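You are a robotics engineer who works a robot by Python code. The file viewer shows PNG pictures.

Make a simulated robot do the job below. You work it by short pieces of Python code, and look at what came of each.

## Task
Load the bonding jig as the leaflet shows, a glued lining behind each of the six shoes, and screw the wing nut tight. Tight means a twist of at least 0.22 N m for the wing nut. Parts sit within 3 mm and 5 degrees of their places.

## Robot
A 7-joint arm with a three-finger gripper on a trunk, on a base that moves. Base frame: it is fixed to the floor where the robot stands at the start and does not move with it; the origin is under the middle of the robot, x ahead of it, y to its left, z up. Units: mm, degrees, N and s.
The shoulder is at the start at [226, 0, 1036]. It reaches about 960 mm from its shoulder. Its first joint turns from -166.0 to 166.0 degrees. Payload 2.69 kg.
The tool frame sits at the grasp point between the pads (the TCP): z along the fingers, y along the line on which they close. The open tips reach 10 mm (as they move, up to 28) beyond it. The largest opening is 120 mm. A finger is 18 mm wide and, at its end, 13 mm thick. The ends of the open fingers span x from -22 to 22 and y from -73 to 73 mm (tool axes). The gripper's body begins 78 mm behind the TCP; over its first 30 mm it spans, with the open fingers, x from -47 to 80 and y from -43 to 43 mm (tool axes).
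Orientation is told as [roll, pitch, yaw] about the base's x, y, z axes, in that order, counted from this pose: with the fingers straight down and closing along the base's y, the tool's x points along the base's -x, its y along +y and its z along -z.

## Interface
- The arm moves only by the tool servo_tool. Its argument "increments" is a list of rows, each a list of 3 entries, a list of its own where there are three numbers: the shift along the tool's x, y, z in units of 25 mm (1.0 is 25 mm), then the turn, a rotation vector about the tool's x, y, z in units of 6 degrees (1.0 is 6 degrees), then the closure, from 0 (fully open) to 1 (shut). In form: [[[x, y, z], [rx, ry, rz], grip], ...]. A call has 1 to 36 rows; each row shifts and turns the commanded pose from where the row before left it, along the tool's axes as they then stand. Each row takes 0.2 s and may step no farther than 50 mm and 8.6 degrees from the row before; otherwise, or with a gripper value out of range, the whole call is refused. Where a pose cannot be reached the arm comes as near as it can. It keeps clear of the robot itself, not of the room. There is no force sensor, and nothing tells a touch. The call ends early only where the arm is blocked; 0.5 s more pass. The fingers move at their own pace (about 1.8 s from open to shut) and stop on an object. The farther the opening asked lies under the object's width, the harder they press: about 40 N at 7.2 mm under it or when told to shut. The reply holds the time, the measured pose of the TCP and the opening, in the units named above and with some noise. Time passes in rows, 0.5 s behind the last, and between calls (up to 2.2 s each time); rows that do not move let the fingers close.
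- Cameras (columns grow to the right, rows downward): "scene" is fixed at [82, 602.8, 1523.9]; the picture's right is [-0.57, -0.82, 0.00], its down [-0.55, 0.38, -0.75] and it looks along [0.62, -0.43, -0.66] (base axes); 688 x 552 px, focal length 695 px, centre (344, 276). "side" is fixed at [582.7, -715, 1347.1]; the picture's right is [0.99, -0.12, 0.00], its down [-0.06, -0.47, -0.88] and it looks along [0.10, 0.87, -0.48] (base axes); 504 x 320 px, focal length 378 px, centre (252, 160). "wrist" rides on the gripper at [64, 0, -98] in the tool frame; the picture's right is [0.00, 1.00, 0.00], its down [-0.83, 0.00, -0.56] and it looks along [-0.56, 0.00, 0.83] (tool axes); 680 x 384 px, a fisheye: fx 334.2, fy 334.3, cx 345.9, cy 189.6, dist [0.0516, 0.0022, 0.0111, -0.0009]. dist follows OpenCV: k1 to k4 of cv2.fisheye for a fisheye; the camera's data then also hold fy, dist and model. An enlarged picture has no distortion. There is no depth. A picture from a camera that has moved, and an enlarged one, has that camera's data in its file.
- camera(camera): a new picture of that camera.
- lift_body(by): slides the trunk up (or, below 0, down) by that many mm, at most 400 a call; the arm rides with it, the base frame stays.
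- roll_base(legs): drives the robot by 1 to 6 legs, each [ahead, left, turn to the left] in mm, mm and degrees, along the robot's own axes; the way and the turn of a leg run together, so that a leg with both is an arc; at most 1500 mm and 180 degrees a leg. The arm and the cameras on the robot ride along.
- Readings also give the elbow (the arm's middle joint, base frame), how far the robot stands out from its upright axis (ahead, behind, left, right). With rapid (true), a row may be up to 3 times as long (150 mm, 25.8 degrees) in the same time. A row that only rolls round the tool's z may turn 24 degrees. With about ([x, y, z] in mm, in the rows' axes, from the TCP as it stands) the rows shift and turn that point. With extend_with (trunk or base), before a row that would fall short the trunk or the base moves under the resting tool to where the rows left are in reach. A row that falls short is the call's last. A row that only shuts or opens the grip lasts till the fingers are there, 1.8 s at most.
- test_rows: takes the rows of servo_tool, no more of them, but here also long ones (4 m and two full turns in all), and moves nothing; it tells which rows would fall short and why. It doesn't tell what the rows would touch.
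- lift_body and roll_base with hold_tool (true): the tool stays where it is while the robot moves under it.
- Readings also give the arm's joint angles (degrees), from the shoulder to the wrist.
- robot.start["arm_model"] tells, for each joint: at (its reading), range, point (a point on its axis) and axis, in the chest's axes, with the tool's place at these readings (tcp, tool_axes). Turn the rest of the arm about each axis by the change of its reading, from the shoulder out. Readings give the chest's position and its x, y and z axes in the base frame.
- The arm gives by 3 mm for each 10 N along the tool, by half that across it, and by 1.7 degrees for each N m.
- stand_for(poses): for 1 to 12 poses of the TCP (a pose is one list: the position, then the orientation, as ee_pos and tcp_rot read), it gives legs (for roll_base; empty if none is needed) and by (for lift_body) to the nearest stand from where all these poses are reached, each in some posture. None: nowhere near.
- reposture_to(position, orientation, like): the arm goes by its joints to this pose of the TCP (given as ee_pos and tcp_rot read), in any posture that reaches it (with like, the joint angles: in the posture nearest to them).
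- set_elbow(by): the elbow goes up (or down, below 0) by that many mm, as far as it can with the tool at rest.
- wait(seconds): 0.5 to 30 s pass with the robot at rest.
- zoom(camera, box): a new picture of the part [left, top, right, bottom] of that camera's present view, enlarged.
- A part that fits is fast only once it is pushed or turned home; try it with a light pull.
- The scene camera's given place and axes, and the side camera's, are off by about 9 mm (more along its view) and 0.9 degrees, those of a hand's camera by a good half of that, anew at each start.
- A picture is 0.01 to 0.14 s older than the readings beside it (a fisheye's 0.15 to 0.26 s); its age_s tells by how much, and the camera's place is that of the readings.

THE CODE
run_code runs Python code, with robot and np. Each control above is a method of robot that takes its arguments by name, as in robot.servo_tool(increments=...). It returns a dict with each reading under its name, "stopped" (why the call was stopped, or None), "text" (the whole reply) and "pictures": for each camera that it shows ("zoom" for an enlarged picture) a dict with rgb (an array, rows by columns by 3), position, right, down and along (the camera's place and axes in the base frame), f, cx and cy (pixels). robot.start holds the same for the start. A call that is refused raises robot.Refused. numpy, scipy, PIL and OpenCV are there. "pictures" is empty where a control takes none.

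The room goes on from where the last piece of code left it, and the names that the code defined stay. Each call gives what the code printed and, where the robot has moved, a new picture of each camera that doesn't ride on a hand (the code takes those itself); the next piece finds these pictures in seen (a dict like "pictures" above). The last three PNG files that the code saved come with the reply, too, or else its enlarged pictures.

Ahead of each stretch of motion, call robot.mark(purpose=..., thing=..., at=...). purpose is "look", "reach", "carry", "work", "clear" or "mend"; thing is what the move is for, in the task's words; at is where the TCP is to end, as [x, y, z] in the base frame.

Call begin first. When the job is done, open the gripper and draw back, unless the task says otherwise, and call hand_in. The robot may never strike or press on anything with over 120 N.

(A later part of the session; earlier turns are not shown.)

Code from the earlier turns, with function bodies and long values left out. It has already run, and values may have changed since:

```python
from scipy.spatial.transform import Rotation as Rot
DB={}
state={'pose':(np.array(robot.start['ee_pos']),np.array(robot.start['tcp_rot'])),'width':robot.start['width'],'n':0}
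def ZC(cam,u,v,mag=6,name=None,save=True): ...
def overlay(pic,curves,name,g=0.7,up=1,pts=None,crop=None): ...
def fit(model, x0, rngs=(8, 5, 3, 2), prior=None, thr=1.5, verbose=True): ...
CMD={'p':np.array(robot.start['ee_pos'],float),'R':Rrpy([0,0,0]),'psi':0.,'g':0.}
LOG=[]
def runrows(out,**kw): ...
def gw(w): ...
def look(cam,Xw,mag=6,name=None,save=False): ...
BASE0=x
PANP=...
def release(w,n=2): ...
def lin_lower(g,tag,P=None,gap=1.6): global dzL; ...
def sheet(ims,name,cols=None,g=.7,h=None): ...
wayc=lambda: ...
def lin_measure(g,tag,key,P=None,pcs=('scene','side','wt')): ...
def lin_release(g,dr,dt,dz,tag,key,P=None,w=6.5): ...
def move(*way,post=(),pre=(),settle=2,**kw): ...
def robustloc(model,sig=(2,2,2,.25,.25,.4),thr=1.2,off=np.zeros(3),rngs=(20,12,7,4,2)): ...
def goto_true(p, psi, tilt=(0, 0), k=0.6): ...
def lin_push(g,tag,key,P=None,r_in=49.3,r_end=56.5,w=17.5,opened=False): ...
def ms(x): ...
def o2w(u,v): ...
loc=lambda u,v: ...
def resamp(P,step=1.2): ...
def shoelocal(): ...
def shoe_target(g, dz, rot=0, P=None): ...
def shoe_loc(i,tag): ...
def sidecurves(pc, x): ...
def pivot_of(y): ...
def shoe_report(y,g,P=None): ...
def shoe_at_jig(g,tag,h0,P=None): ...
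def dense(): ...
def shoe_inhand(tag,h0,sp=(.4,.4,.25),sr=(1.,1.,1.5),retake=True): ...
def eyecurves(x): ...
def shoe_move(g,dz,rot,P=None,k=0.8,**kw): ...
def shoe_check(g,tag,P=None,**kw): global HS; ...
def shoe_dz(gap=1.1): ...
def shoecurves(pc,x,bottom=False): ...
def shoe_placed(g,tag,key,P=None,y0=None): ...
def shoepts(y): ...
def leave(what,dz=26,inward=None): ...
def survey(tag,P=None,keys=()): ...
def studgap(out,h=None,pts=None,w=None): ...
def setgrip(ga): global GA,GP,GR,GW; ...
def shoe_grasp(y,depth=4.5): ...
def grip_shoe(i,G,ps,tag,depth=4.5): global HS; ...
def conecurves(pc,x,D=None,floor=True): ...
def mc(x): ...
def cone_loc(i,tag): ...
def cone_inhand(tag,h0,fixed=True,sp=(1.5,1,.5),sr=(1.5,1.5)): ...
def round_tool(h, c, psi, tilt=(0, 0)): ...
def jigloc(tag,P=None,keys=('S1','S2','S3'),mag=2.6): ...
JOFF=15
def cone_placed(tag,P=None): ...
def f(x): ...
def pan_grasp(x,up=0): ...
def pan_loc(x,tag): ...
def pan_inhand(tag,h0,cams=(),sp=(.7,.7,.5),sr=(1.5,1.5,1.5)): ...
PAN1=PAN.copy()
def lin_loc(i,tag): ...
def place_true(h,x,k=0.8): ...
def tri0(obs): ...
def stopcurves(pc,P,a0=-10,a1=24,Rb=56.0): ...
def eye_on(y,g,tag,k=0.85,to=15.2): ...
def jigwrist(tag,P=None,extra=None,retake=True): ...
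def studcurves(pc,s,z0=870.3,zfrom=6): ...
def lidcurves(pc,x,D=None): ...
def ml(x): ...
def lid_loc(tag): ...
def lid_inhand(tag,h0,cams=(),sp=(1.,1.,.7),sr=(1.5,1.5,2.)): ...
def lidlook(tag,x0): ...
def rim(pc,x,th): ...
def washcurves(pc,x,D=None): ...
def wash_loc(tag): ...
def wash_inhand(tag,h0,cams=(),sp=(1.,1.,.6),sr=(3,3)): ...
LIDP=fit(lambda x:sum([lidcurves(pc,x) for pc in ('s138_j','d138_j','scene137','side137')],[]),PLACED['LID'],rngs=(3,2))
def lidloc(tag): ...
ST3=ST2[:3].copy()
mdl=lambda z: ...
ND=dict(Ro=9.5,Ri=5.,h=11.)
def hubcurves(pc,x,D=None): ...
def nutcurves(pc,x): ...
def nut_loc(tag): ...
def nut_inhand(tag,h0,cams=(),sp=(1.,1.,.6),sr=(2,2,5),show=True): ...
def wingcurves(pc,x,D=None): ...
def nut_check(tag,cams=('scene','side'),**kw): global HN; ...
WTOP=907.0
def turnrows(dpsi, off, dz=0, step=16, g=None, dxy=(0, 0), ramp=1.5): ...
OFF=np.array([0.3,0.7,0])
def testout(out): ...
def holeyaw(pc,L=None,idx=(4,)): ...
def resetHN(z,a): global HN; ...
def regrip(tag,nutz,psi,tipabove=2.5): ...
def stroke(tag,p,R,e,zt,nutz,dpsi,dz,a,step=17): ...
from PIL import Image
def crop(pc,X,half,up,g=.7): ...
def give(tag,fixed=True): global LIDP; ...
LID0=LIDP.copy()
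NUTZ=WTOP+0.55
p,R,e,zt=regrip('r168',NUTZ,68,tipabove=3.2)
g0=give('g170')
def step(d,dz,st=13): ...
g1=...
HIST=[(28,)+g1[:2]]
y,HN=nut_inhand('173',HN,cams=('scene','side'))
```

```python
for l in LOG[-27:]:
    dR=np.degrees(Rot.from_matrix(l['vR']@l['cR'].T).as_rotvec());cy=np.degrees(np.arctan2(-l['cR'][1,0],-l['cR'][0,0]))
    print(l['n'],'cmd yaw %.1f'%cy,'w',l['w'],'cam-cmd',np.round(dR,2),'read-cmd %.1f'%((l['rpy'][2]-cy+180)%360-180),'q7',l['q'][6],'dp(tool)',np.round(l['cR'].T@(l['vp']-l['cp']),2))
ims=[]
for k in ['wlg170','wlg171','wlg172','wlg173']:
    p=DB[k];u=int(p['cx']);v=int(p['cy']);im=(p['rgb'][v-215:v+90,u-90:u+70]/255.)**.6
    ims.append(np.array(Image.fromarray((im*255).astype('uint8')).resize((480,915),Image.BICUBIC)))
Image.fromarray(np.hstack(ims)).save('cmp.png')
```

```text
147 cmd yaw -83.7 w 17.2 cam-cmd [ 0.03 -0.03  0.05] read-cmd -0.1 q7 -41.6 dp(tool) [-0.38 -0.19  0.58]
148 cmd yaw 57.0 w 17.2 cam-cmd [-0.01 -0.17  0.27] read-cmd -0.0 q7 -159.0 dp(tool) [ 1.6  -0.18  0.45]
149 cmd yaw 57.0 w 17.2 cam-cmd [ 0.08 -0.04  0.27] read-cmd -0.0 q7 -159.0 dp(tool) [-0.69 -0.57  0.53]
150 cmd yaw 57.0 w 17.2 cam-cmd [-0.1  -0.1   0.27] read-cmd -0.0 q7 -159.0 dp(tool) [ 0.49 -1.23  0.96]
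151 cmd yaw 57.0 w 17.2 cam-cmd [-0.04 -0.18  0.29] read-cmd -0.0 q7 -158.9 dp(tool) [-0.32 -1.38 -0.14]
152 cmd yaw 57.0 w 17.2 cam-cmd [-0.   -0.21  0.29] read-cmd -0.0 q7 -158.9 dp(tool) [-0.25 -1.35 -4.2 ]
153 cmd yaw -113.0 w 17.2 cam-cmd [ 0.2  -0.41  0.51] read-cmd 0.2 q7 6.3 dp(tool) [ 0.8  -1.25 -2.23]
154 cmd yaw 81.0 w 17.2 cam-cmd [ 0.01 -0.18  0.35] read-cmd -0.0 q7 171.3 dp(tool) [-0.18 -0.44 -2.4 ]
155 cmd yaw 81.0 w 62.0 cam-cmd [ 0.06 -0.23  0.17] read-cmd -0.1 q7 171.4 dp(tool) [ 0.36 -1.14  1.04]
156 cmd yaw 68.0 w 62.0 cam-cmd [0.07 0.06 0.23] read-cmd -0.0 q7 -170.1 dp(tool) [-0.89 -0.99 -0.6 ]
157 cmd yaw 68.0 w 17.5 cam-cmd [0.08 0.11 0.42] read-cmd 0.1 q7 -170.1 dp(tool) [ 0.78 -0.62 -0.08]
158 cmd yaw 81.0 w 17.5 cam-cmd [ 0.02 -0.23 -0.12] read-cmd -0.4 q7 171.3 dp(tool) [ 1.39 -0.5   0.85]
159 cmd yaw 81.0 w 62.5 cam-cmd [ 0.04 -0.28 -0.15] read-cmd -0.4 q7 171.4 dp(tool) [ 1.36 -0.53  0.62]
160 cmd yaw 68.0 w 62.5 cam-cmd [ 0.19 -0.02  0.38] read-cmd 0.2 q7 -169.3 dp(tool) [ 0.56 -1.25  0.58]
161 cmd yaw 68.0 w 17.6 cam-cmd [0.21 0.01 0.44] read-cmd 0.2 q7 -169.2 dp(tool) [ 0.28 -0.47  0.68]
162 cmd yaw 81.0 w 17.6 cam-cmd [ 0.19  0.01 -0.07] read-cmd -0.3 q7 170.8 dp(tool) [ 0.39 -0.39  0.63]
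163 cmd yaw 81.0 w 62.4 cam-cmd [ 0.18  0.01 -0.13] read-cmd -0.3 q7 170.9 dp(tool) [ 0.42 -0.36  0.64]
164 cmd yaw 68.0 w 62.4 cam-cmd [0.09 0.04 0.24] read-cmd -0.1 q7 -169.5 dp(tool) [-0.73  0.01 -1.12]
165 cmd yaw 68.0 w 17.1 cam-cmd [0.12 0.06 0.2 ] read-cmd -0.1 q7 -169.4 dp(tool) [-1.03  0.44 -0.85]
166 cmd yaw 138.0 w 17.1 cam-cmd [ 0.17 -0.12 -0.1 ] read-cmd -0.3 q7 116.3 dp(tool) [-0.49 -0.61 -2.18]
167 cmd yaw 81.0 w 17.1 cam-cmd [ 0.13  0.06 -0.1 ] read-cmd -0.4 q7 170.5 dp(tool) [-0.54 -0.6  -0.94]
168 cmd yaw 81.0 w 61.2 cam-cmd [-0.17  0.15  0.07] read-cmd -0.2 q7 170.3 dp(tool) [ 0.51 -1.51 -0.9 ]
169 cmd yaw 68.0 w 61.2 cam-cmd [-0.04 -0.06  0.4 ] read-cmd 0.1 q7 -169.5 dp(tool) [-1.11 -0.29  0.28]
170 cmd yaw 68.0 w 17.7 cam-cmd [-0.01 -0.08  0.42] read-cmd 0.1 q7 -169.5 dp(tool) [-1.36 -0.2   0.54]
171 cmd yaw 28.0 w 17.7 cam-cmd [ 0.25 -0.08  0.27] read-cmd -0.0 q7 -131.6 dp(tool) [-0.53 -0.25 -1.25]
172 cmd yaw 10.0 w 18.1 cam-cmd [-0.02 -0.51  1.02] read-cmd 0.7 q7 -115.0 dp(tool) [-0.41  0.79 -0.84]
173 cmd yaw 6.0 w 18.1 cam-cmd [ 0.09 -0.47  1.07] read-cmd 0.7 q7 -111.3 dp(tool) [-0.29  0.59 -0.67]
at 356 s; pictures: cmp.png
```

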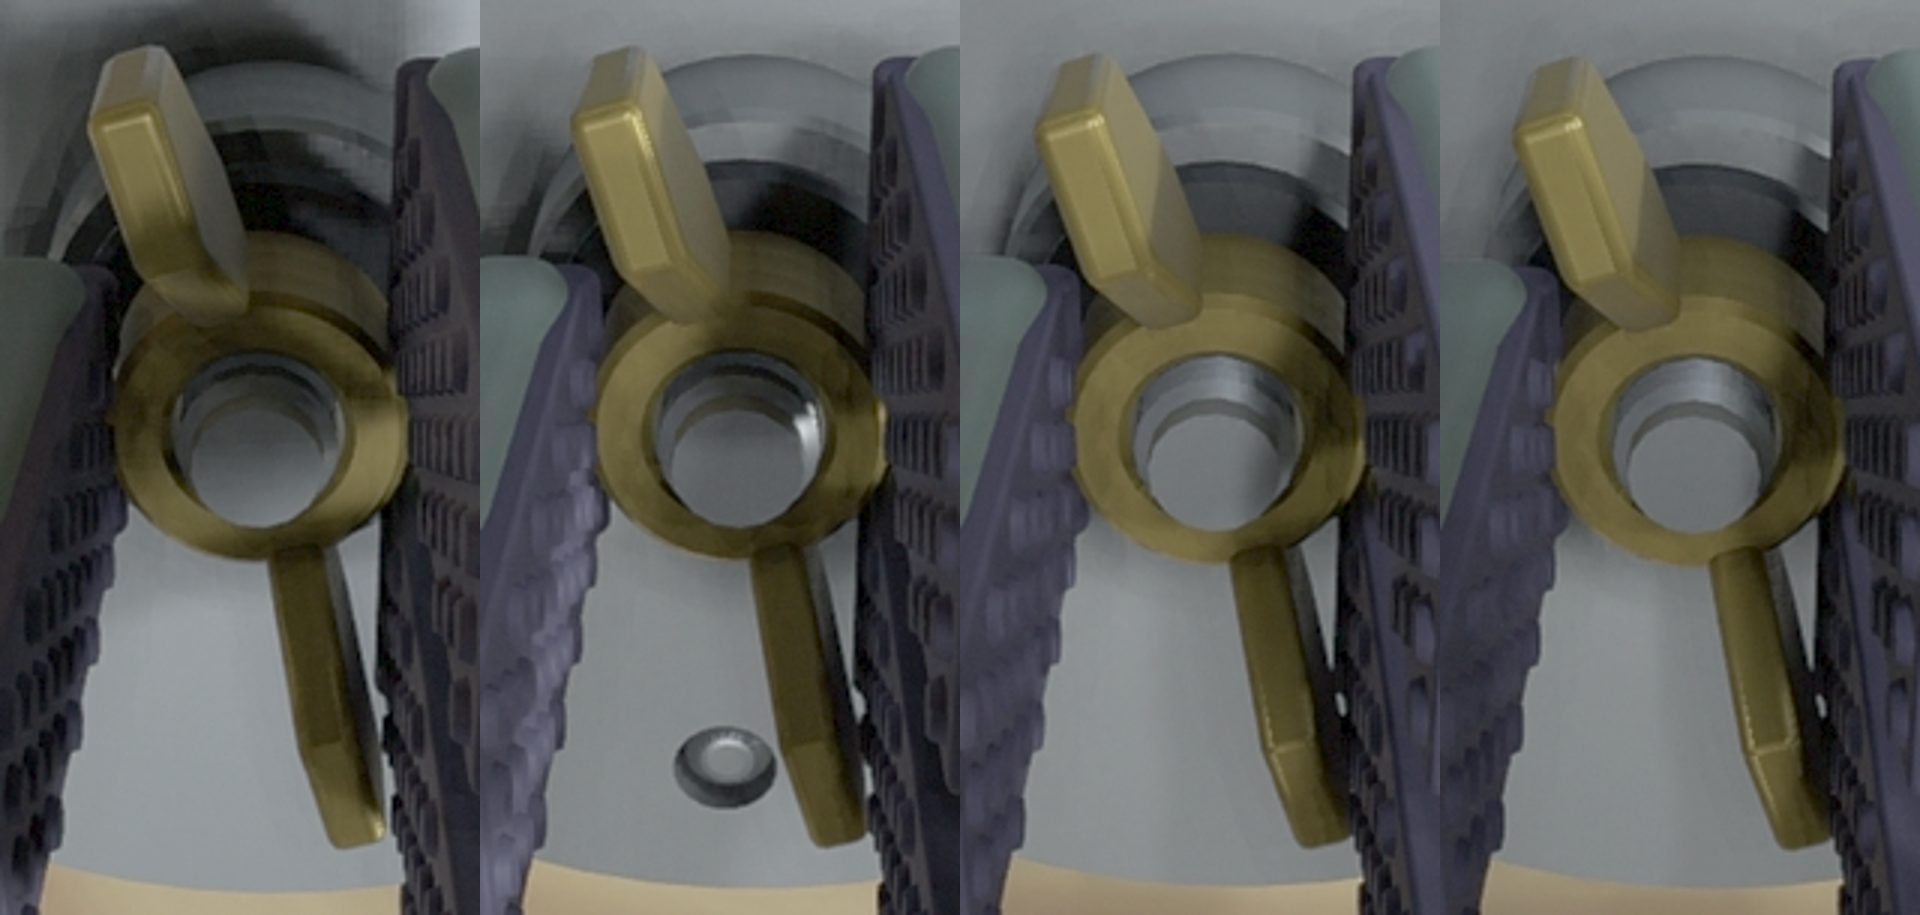

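```python
g=step(-10,-0.05,st=5)
y,HN=nut_inhand('174',HN,cams=('scene','side'));print('above washer',y[2]-ND['h']-WTOP,'yaw',y[3]);print(state['r']['tcp_rot'])
```

```text
v 174 t 356.6 pos [606.21 221.48 937.32] w 18.6 | cam-cmd [-0.16  0.42  0.96] [-0.07 -0.33  1.5 ] ee-cmd [-0.67  1.64  2.85] | q [  55.  106.  -74.  127.  -68.   93. -102.] 
fit n 287 med 0.17 [605.31 222.54 891.49  25.38   0.18   0.02]
loc n 112 med 0.2 true-cam [-0.13  0.39  0.67  0.02 -0.05  0.04] true-cmd [-0.3   0.81  1.64] [-0.05 -0.38  1.54]
psi -4.0 | lid since start [ 0.09 -0.24 -0.1  -0.19  0.03 -0.02] | give: picture 1.54 (n 39), camera data 1.50 | true z 937.99 cmd z 936.35
score 57 in tool [ 0.37  0.2  20.19] axis [ 0.13 -0.69] wing angle -18.4
above washer -0.08067959731954488 yaw -164.03578629189255
[-0.2, -0.1, -2.8]
at 357 s; pictures: scene, side, alg174.png, bg174.png, a174.png
```

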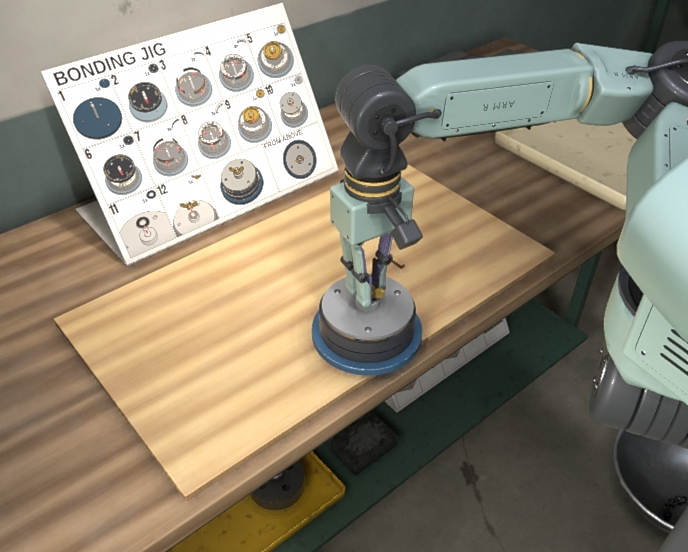

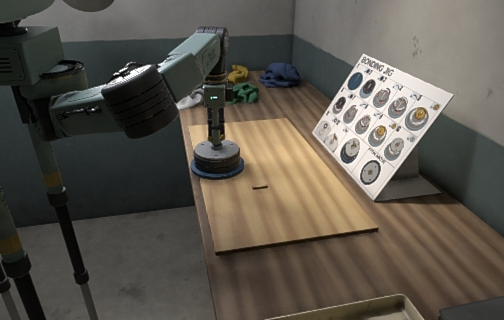

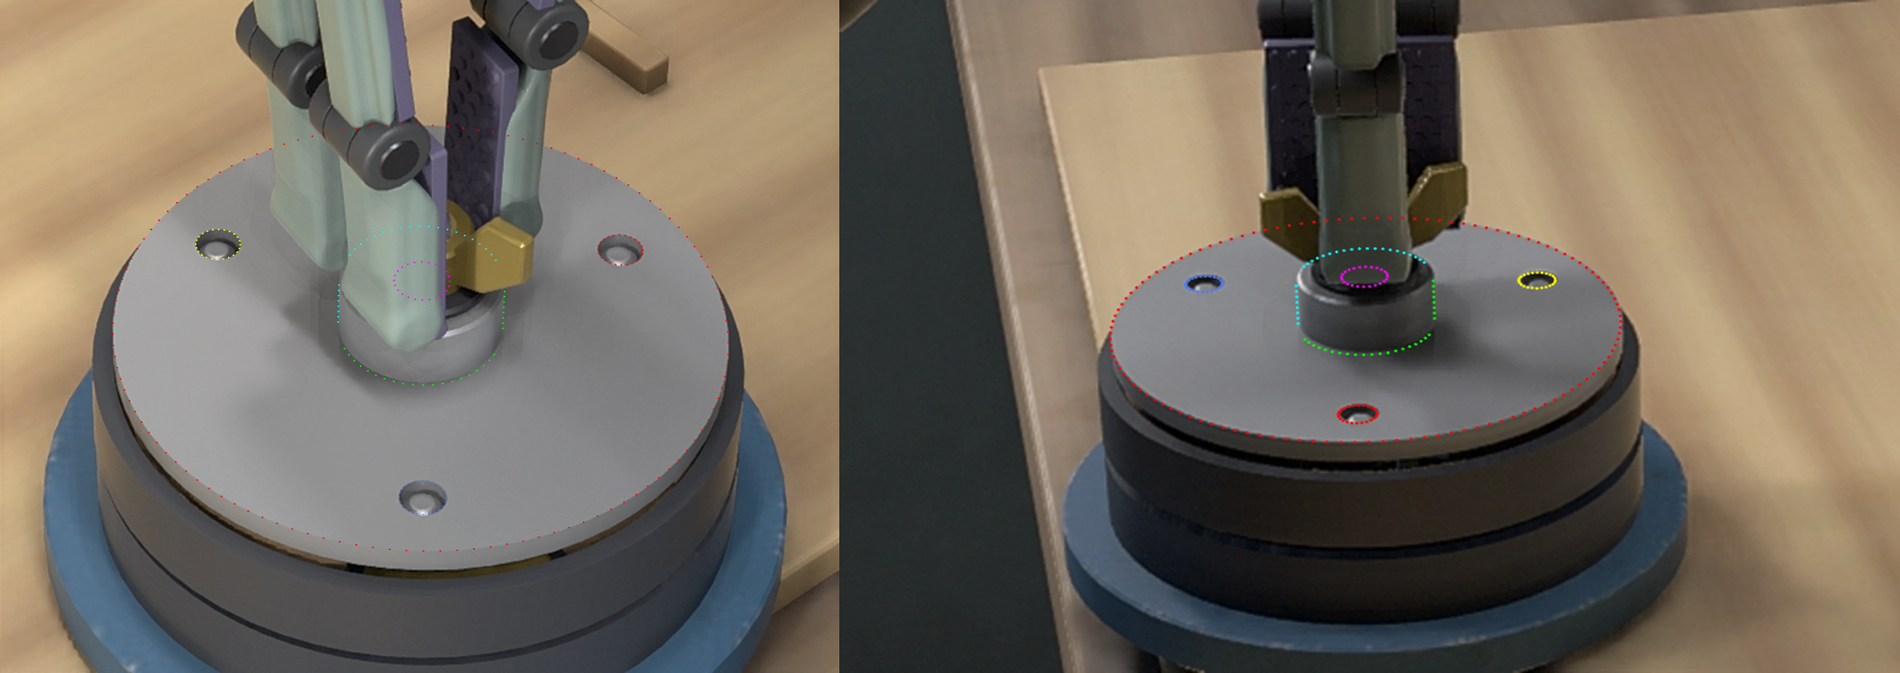

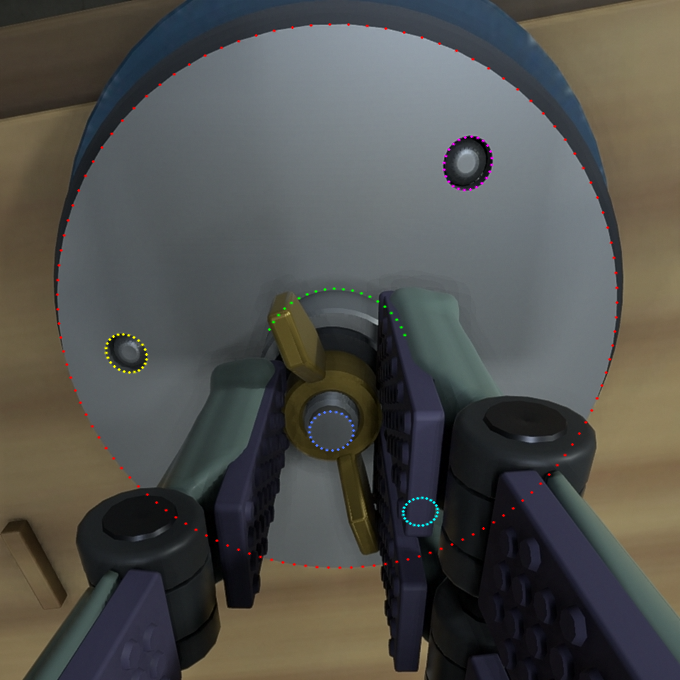

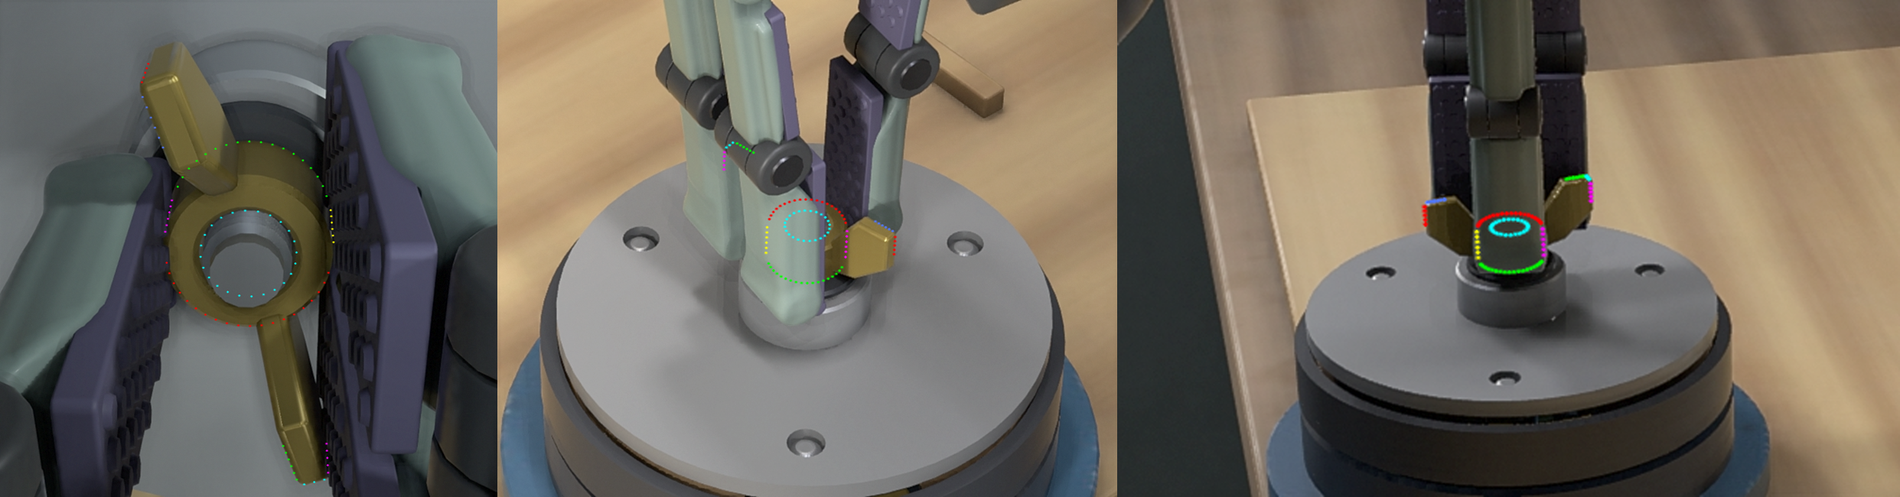

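```python
robot.mark(purpose='clear',thing='wing nut, let go',at=[606,222,937])
release(70,n=1)
g=give('g175')
ywing=y.copy()
pcs=[]
for c in ('scene','side'): look(c,y[:3]-[0,0,5],6,c+'f175');pcs.append(c+'f175')
look('wrist',y[:3],4.5,'wf175');pcs.append('wf175')
y3=fit(lambda x:sum([nutcurves(pc,x) for pc in pcs],[]),y,rngs=(6,3,2),thr=1.2)
print('above washer',y3[2]-ND['h']-WTOP,'wing yaw change',y3[3]-y[3])
sheet([overlay(pc,[C for q,C in nutcurves(pc,y3)],None,g=.8) for pc in pcs],'f175.png',h=650)
```

```text
v 175 t 357.8 pos [605.79 220.97 937.19] w 69.7 | cam-cmd [-0.58 -0.09  0.84] [ 0.07 -0.13  0.21] ee-cmd [ 1.33  0.14 -1.45] | q [  55.  106.  -74.  127.  -68.   92. -101.] 
fit n 269 med 0.19 [605.29 222.54 891.5   25.38   0.18   0.01]
loc n 131 med 0.16 true-cam [ 0.48 -0.25 -0.7   0.02 -0.02 -0.09] true-cmd [-0.11 -0.34  0.13] [ 0.08 -0.15  0.12]
psi -4.0 | lid since start [ 0.06 -0.24 -0.09 -0.19  0.04 -0.04] | give: picture 0.11 (n 54), camera data 0.21 | true z 936.49 cmd z 936.35
fit n 101 med 0.31 [ 605.64  221.99  917.87 -164.16    0.35   -0.46]
above washer -0.010662286508477337 wing yaw change -0.1264270561254932
at 358 s; pictures: scene, side, alg175.png, bg175.png, f175.png
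```

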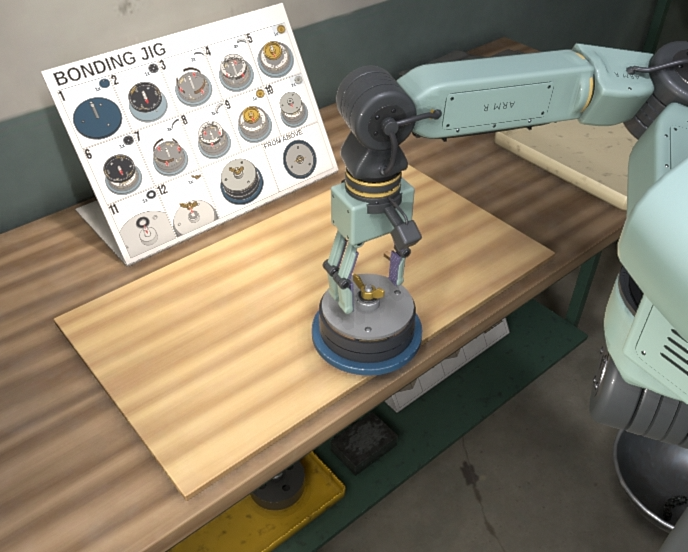

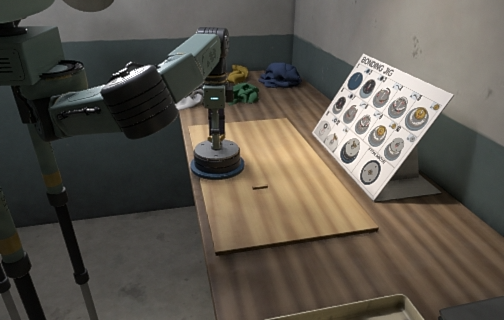

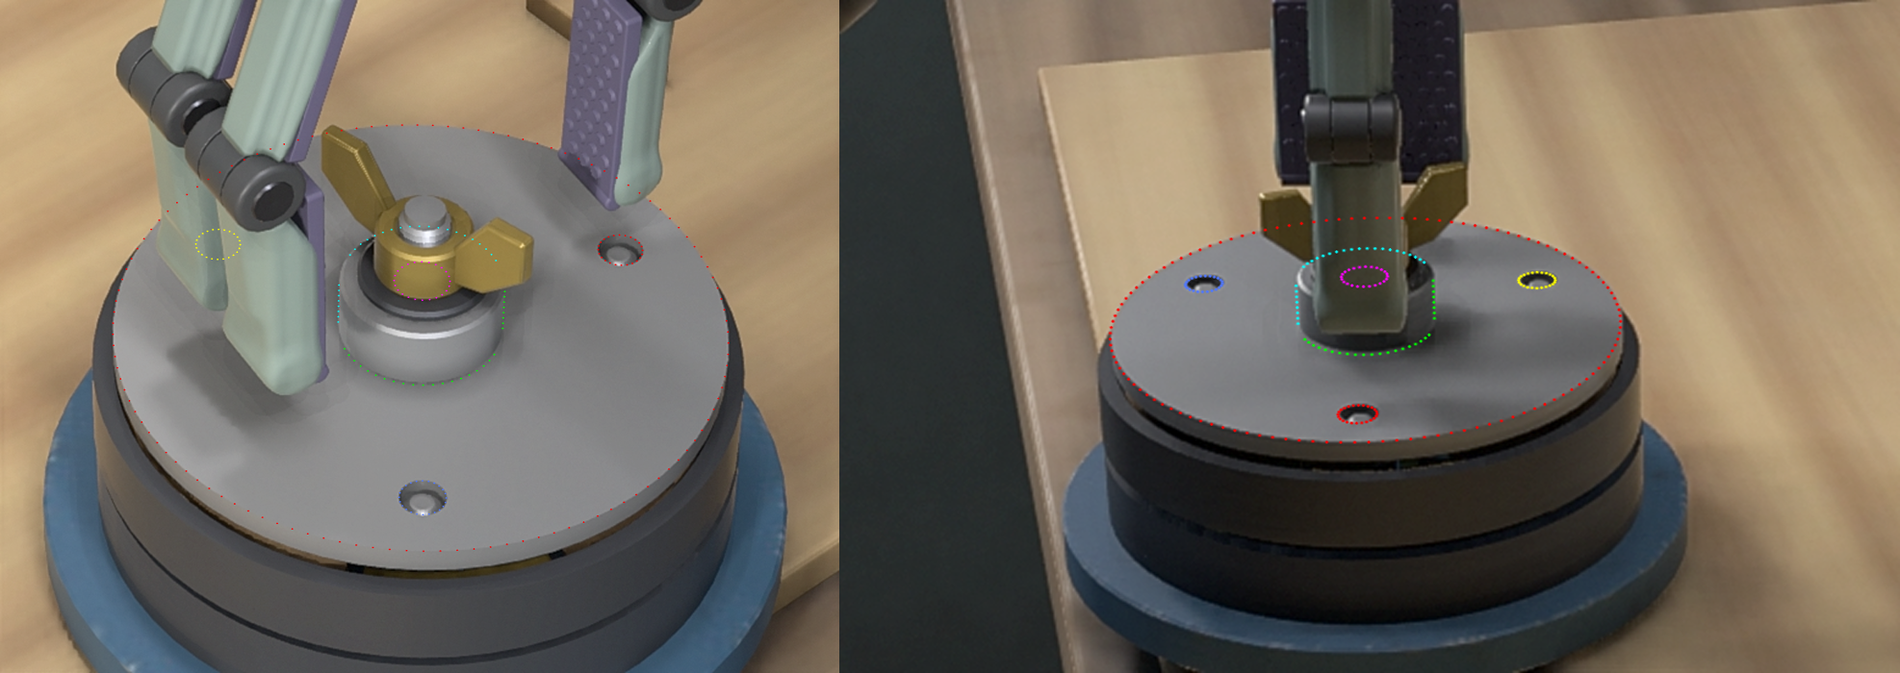

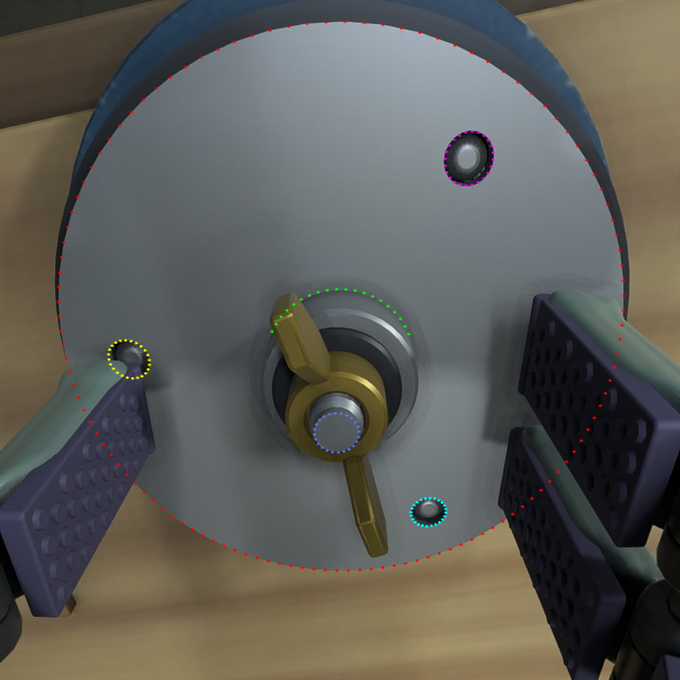

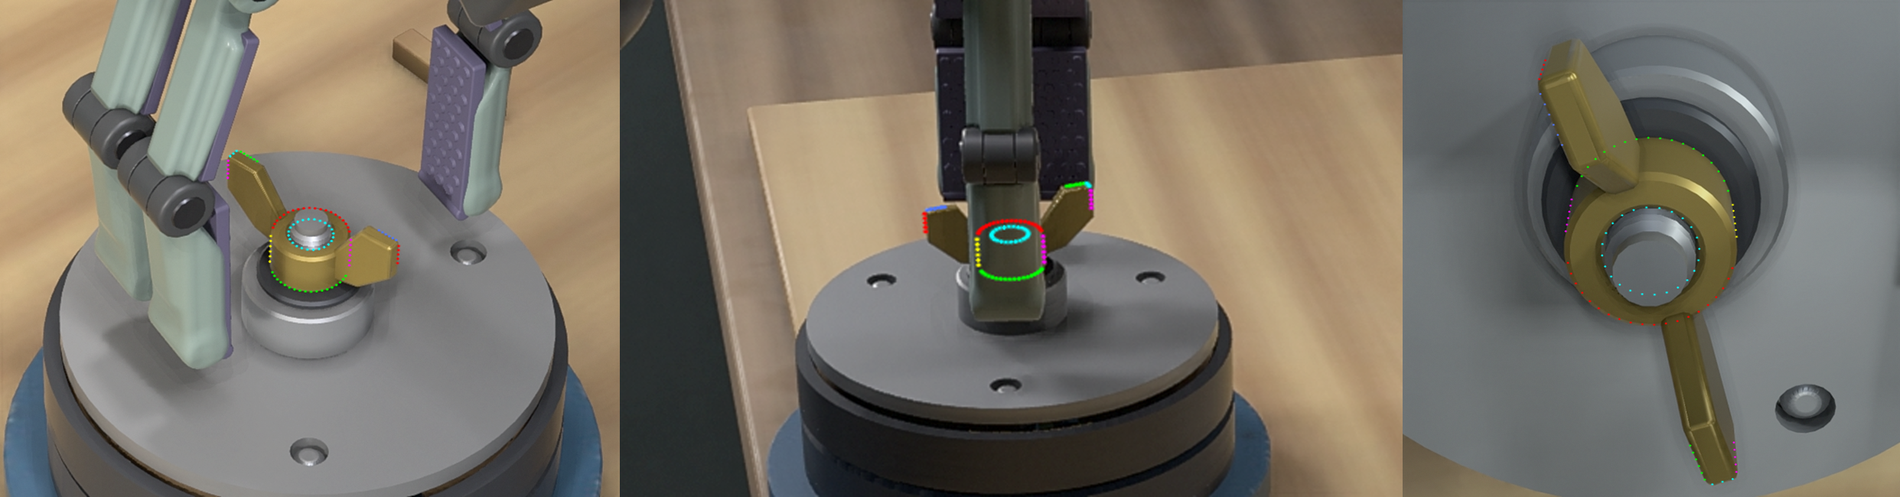

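```python
tgt=CMD['p']+[-15,-40,140]
robot.mark(purpose='clear',thing='hand drawn back from the bonding jig',at=[float(round(v,1)) for v in tgt])
move(dict(p=CMD['p']+[0,0,50],g=gw(95),b=20),dict(p=tgt,g=0.0))
print(state['r']['text'])
x=lidlook('lfin',LIDP);print(x-LID0)
a=look('scene',[605,222,885],4.5,'fin1');b=look('side',[605,222,885],5.5,'fin2')
ZC('scene',398,258,6,'fin3',False);ZC('scene',195,135,2.2,'fin4',False)
sheet([DB['fin1']['rgb'],DB['fin2']['rgb']],'fin_a.png',h=700)
sheet([DB['fin3']['rgb'],DB['fin4']['rgb']],'fin_b.png',h=700)
```

```text
v 176 t 359.5 pos [ 589.14  180.39 1076.41] w 120.1 | cam-cmd [-2.23 -0.67  0.06] [ 0.22 -0.16  0.16] ee-cmd [-0.47 -0.46  0.35] | q [  61.  112.  -56.  118.  -53.  106. -107.] 
time_s: 359.5
ee_pos: [590.9, 180.6, 1076.7]
tcp_rot: [0.1, 0.0, -4.0]
width: 120.1
joint angles: [60.9, 112.2, -56.3, 117.5, -53.3, 106.2, -107.2]
elbow: [438.6, -125.4, 1190.1]
joints allow a turn about the tool's z of: [40.0, -70.0]
trunk travel left (down, up): [-613.0, 0.0]
robot x, y, heading: [32.6, 146.3, -0.1]
stands out: [607.0, 306.0, 306.0, 334.0]
chest position: [157.5, 146.0, 1036.5]
chest axes: [[1.0, -0.0028, 0.0], [0.0028, 1.0, 0.0], [0.0, 0.0, 1.0]]
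fit n 348 med 0.18 [605.3  222.55 891.49  25.38   0.16   0.04]
[ 0.07 -0.24 -0.09 -0.19  0.02 -0.01]
at 360 s; pictures: scene, side, alfin.png, fin_a.png, fin_b.png
```

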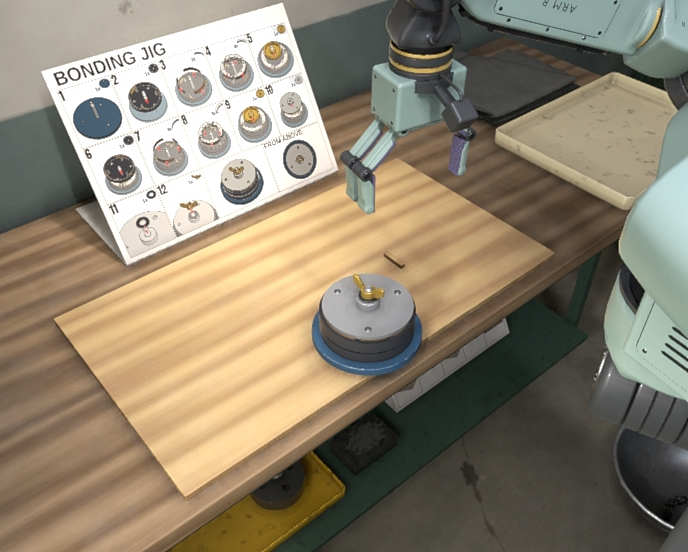

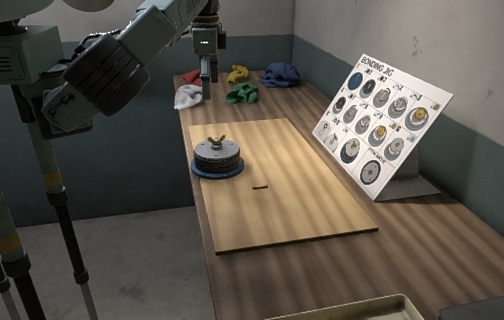

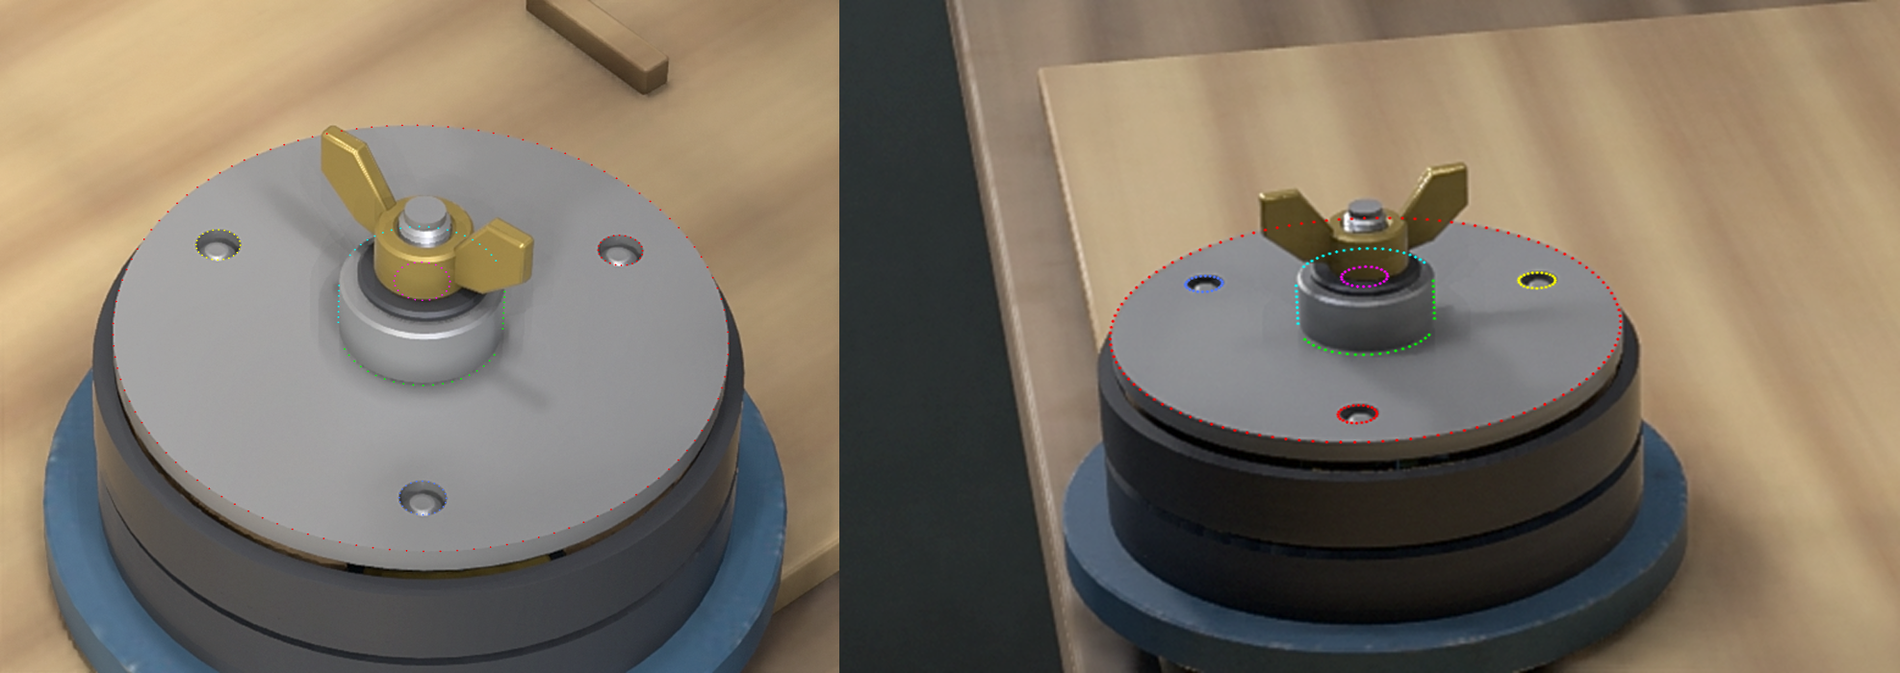

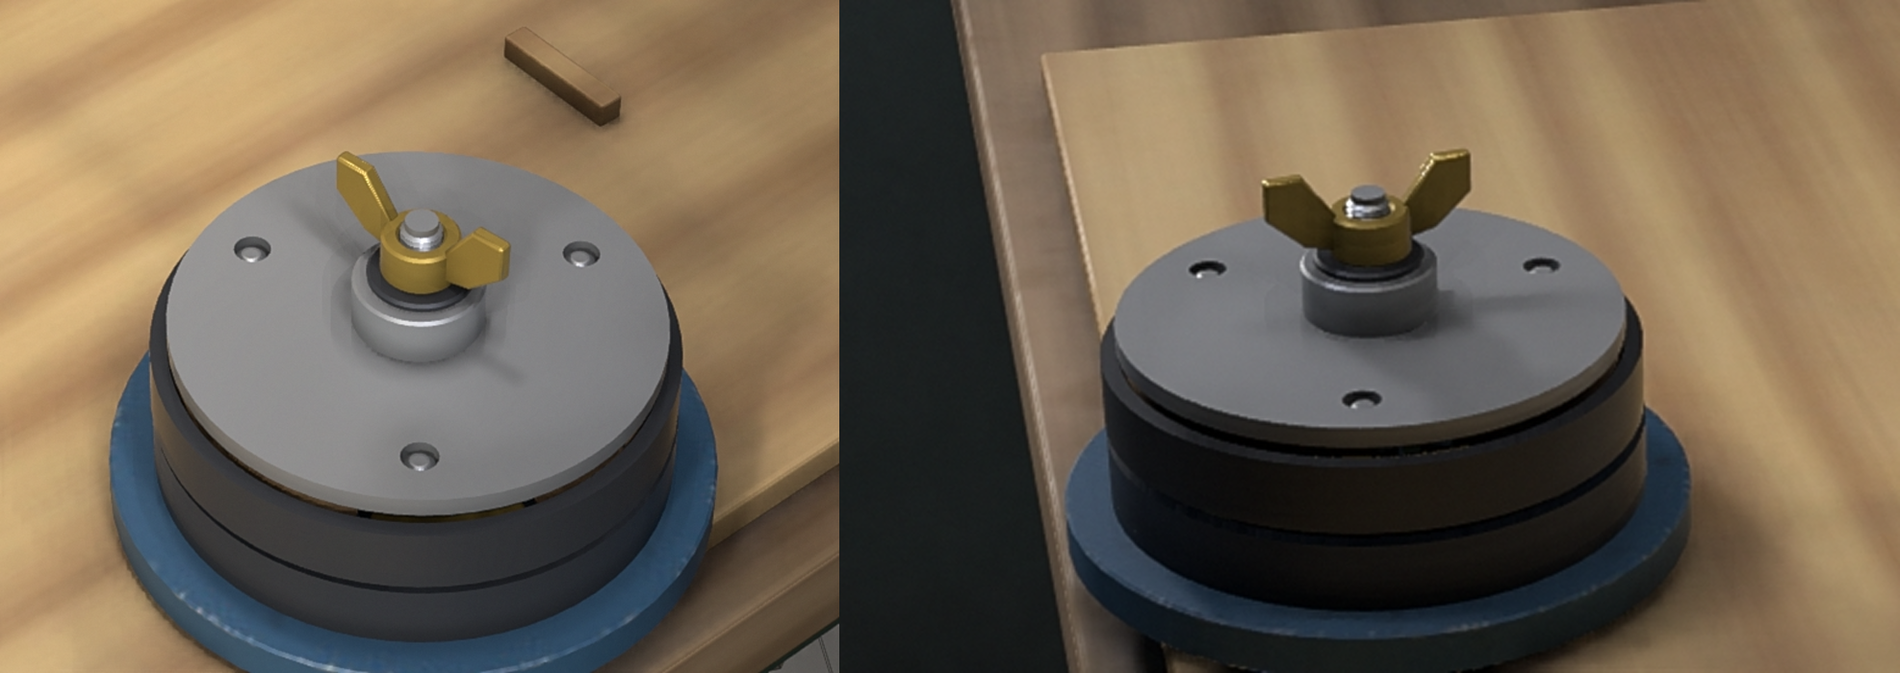

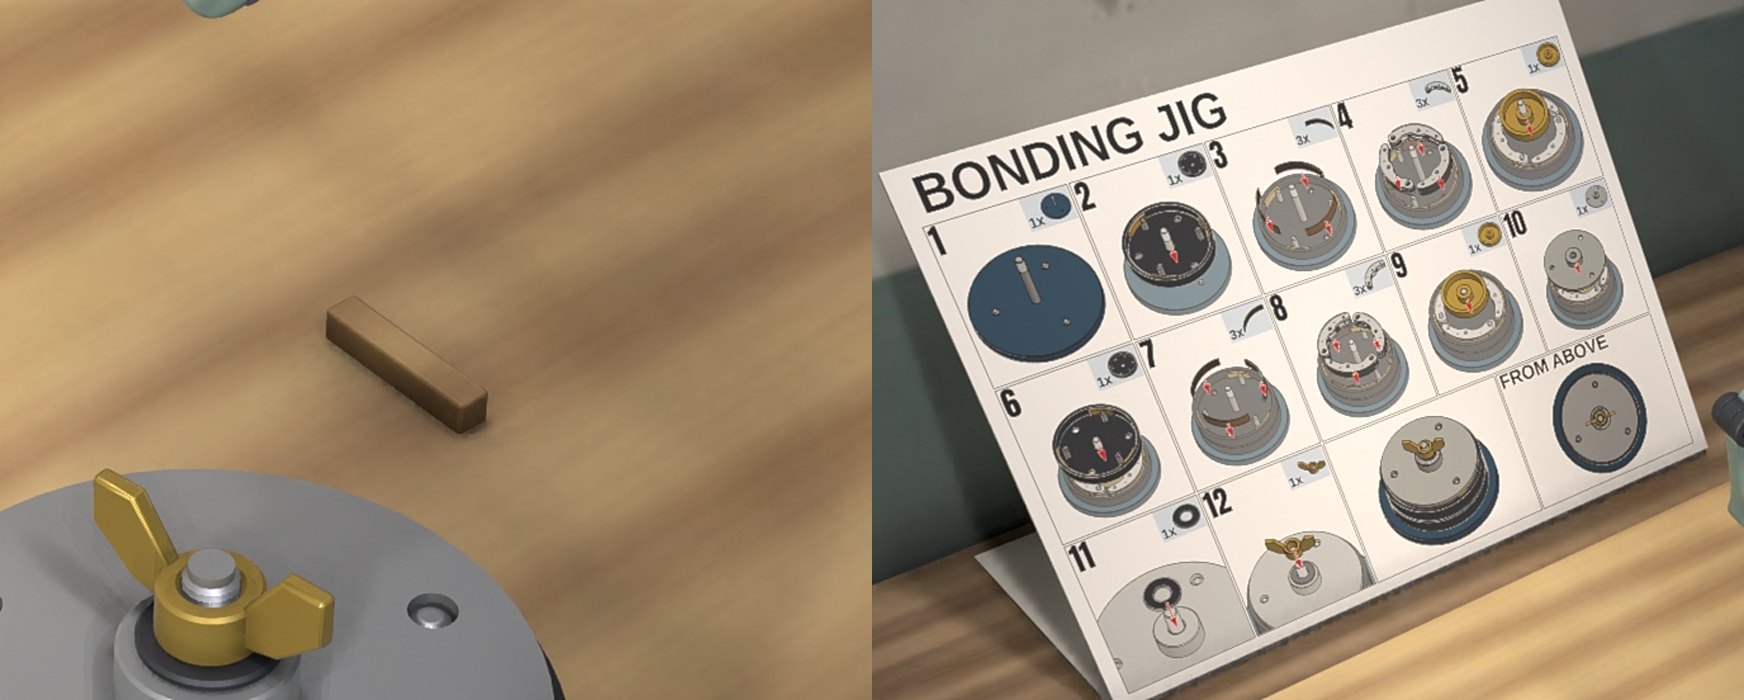

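```python
s0=robot.start['pictures']['scene']['rgb'];s1=robot.camera(camera='scene')['pictures']['scene']['rgb']
t0=robot.start['pictures']['side']['rgb'];t1=robot.camera(camera='side')['pictures']['side']['rgb']
sheet([s0,s1],'cmp_scene.png',h=760);sheet([t0,t1],'cmp_side.png',h=600)
c=lambda im:np.array(Image.fromarray(im[225:305,355:445]).resize((810,720),Image.BICUBIC))
Image.fromarray(np.hstack([c(s0),c(s1)])).save('cmp_bar.png')
```

```text
at 360 s; pictures: cmp_scene.png, cmp_side.png, cmp_bar.png
```

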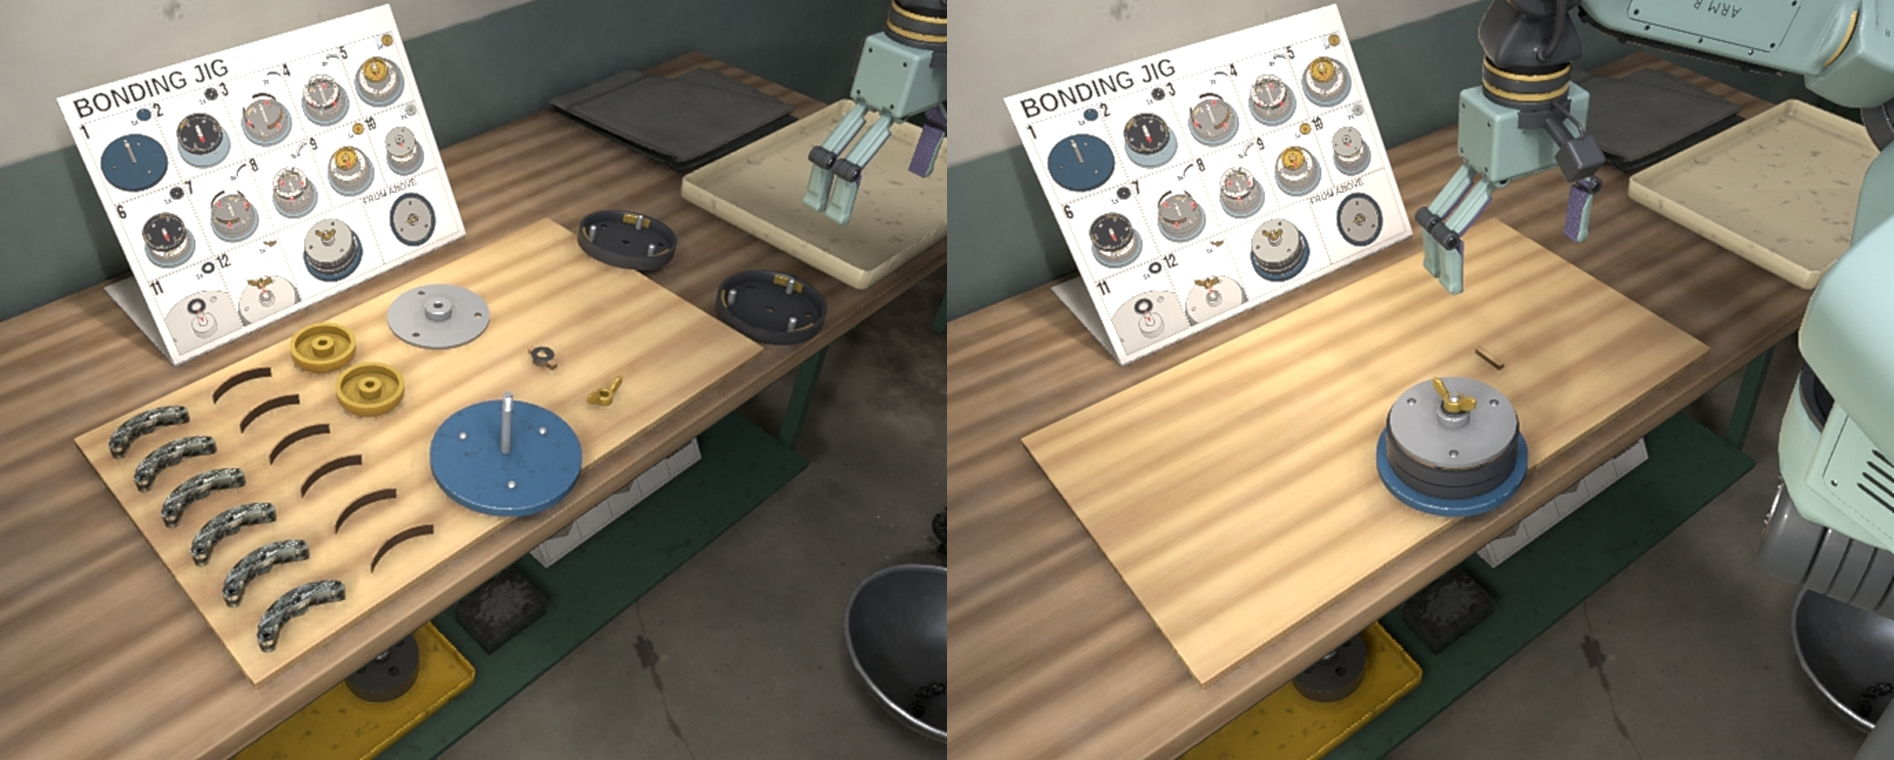

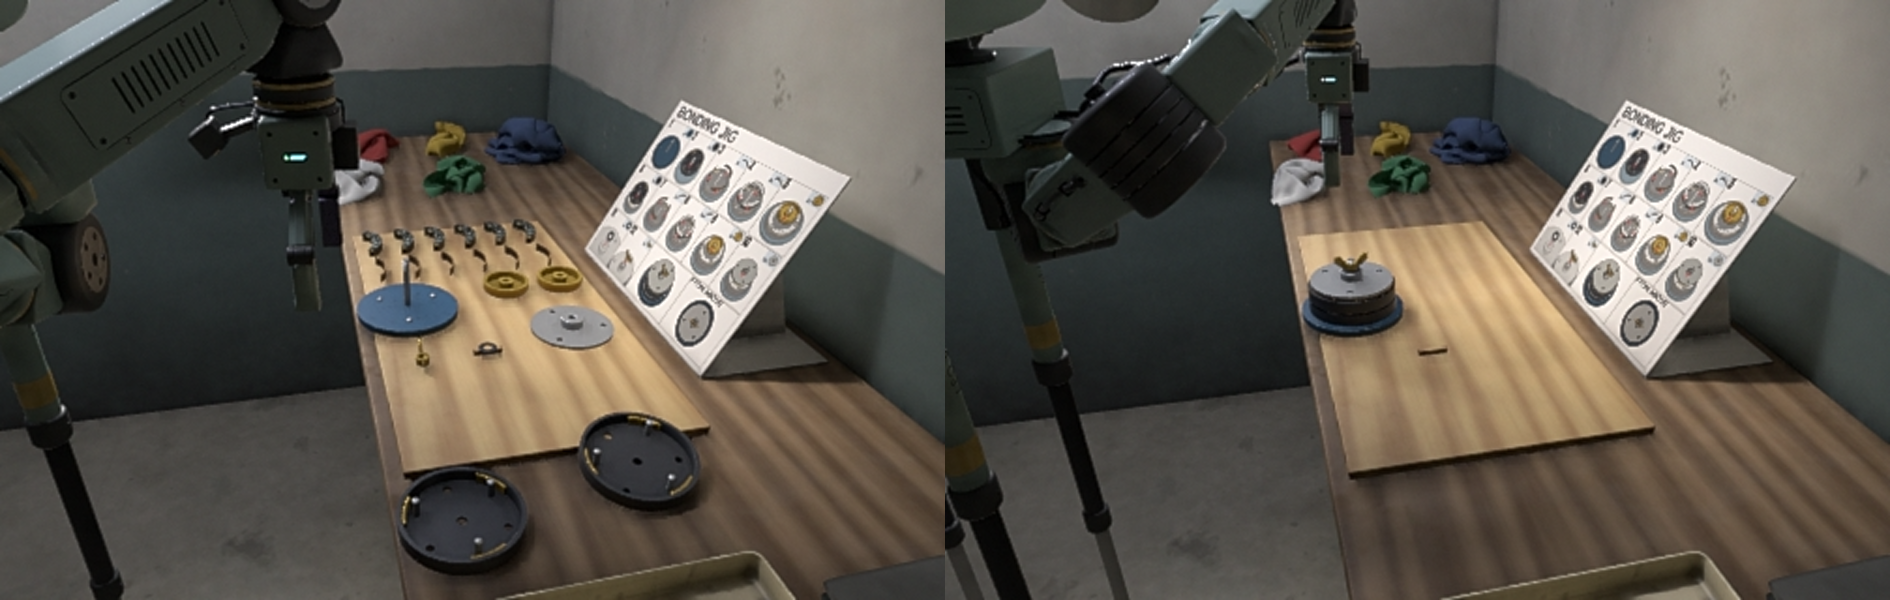

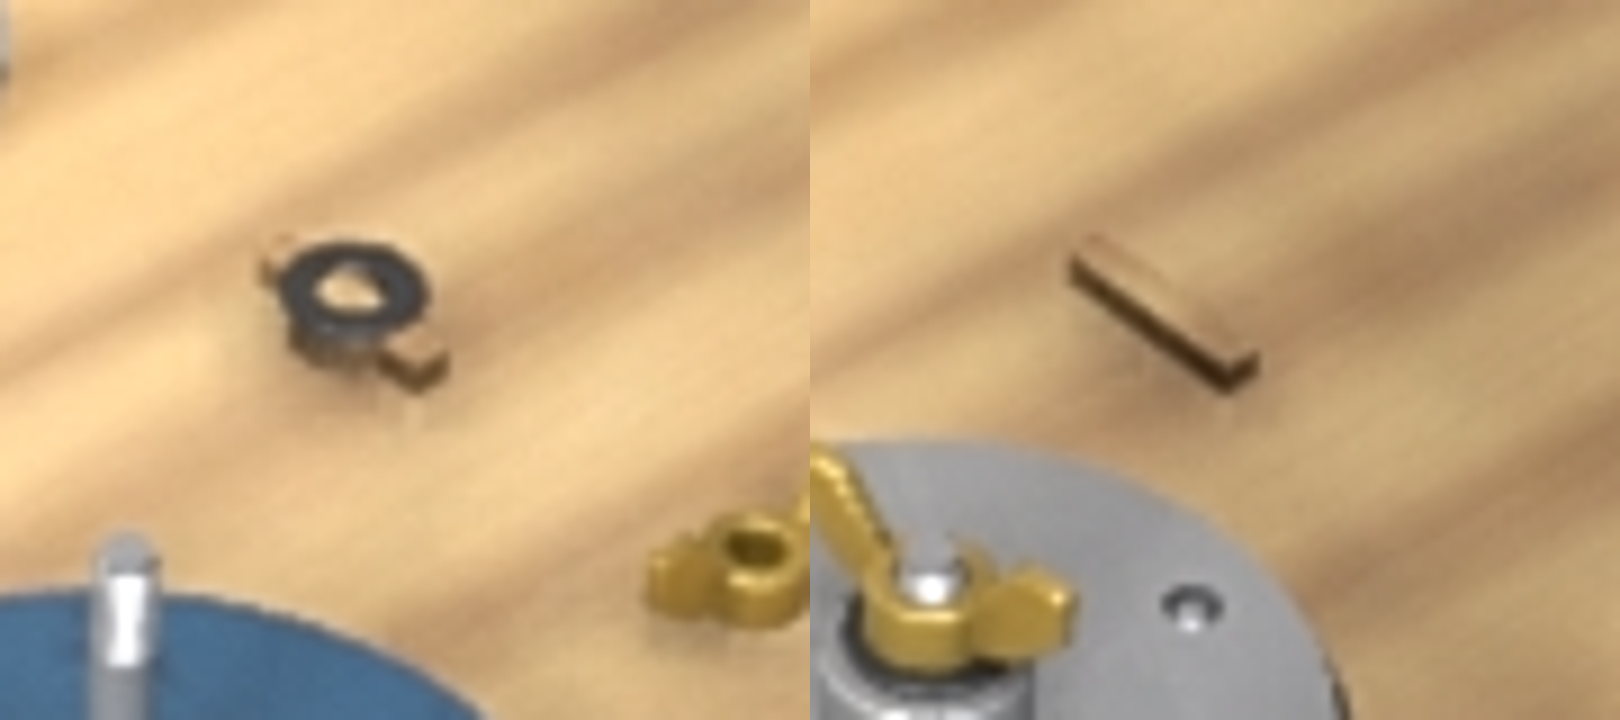

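Request:
hand_in()

```text
Handed in.
```

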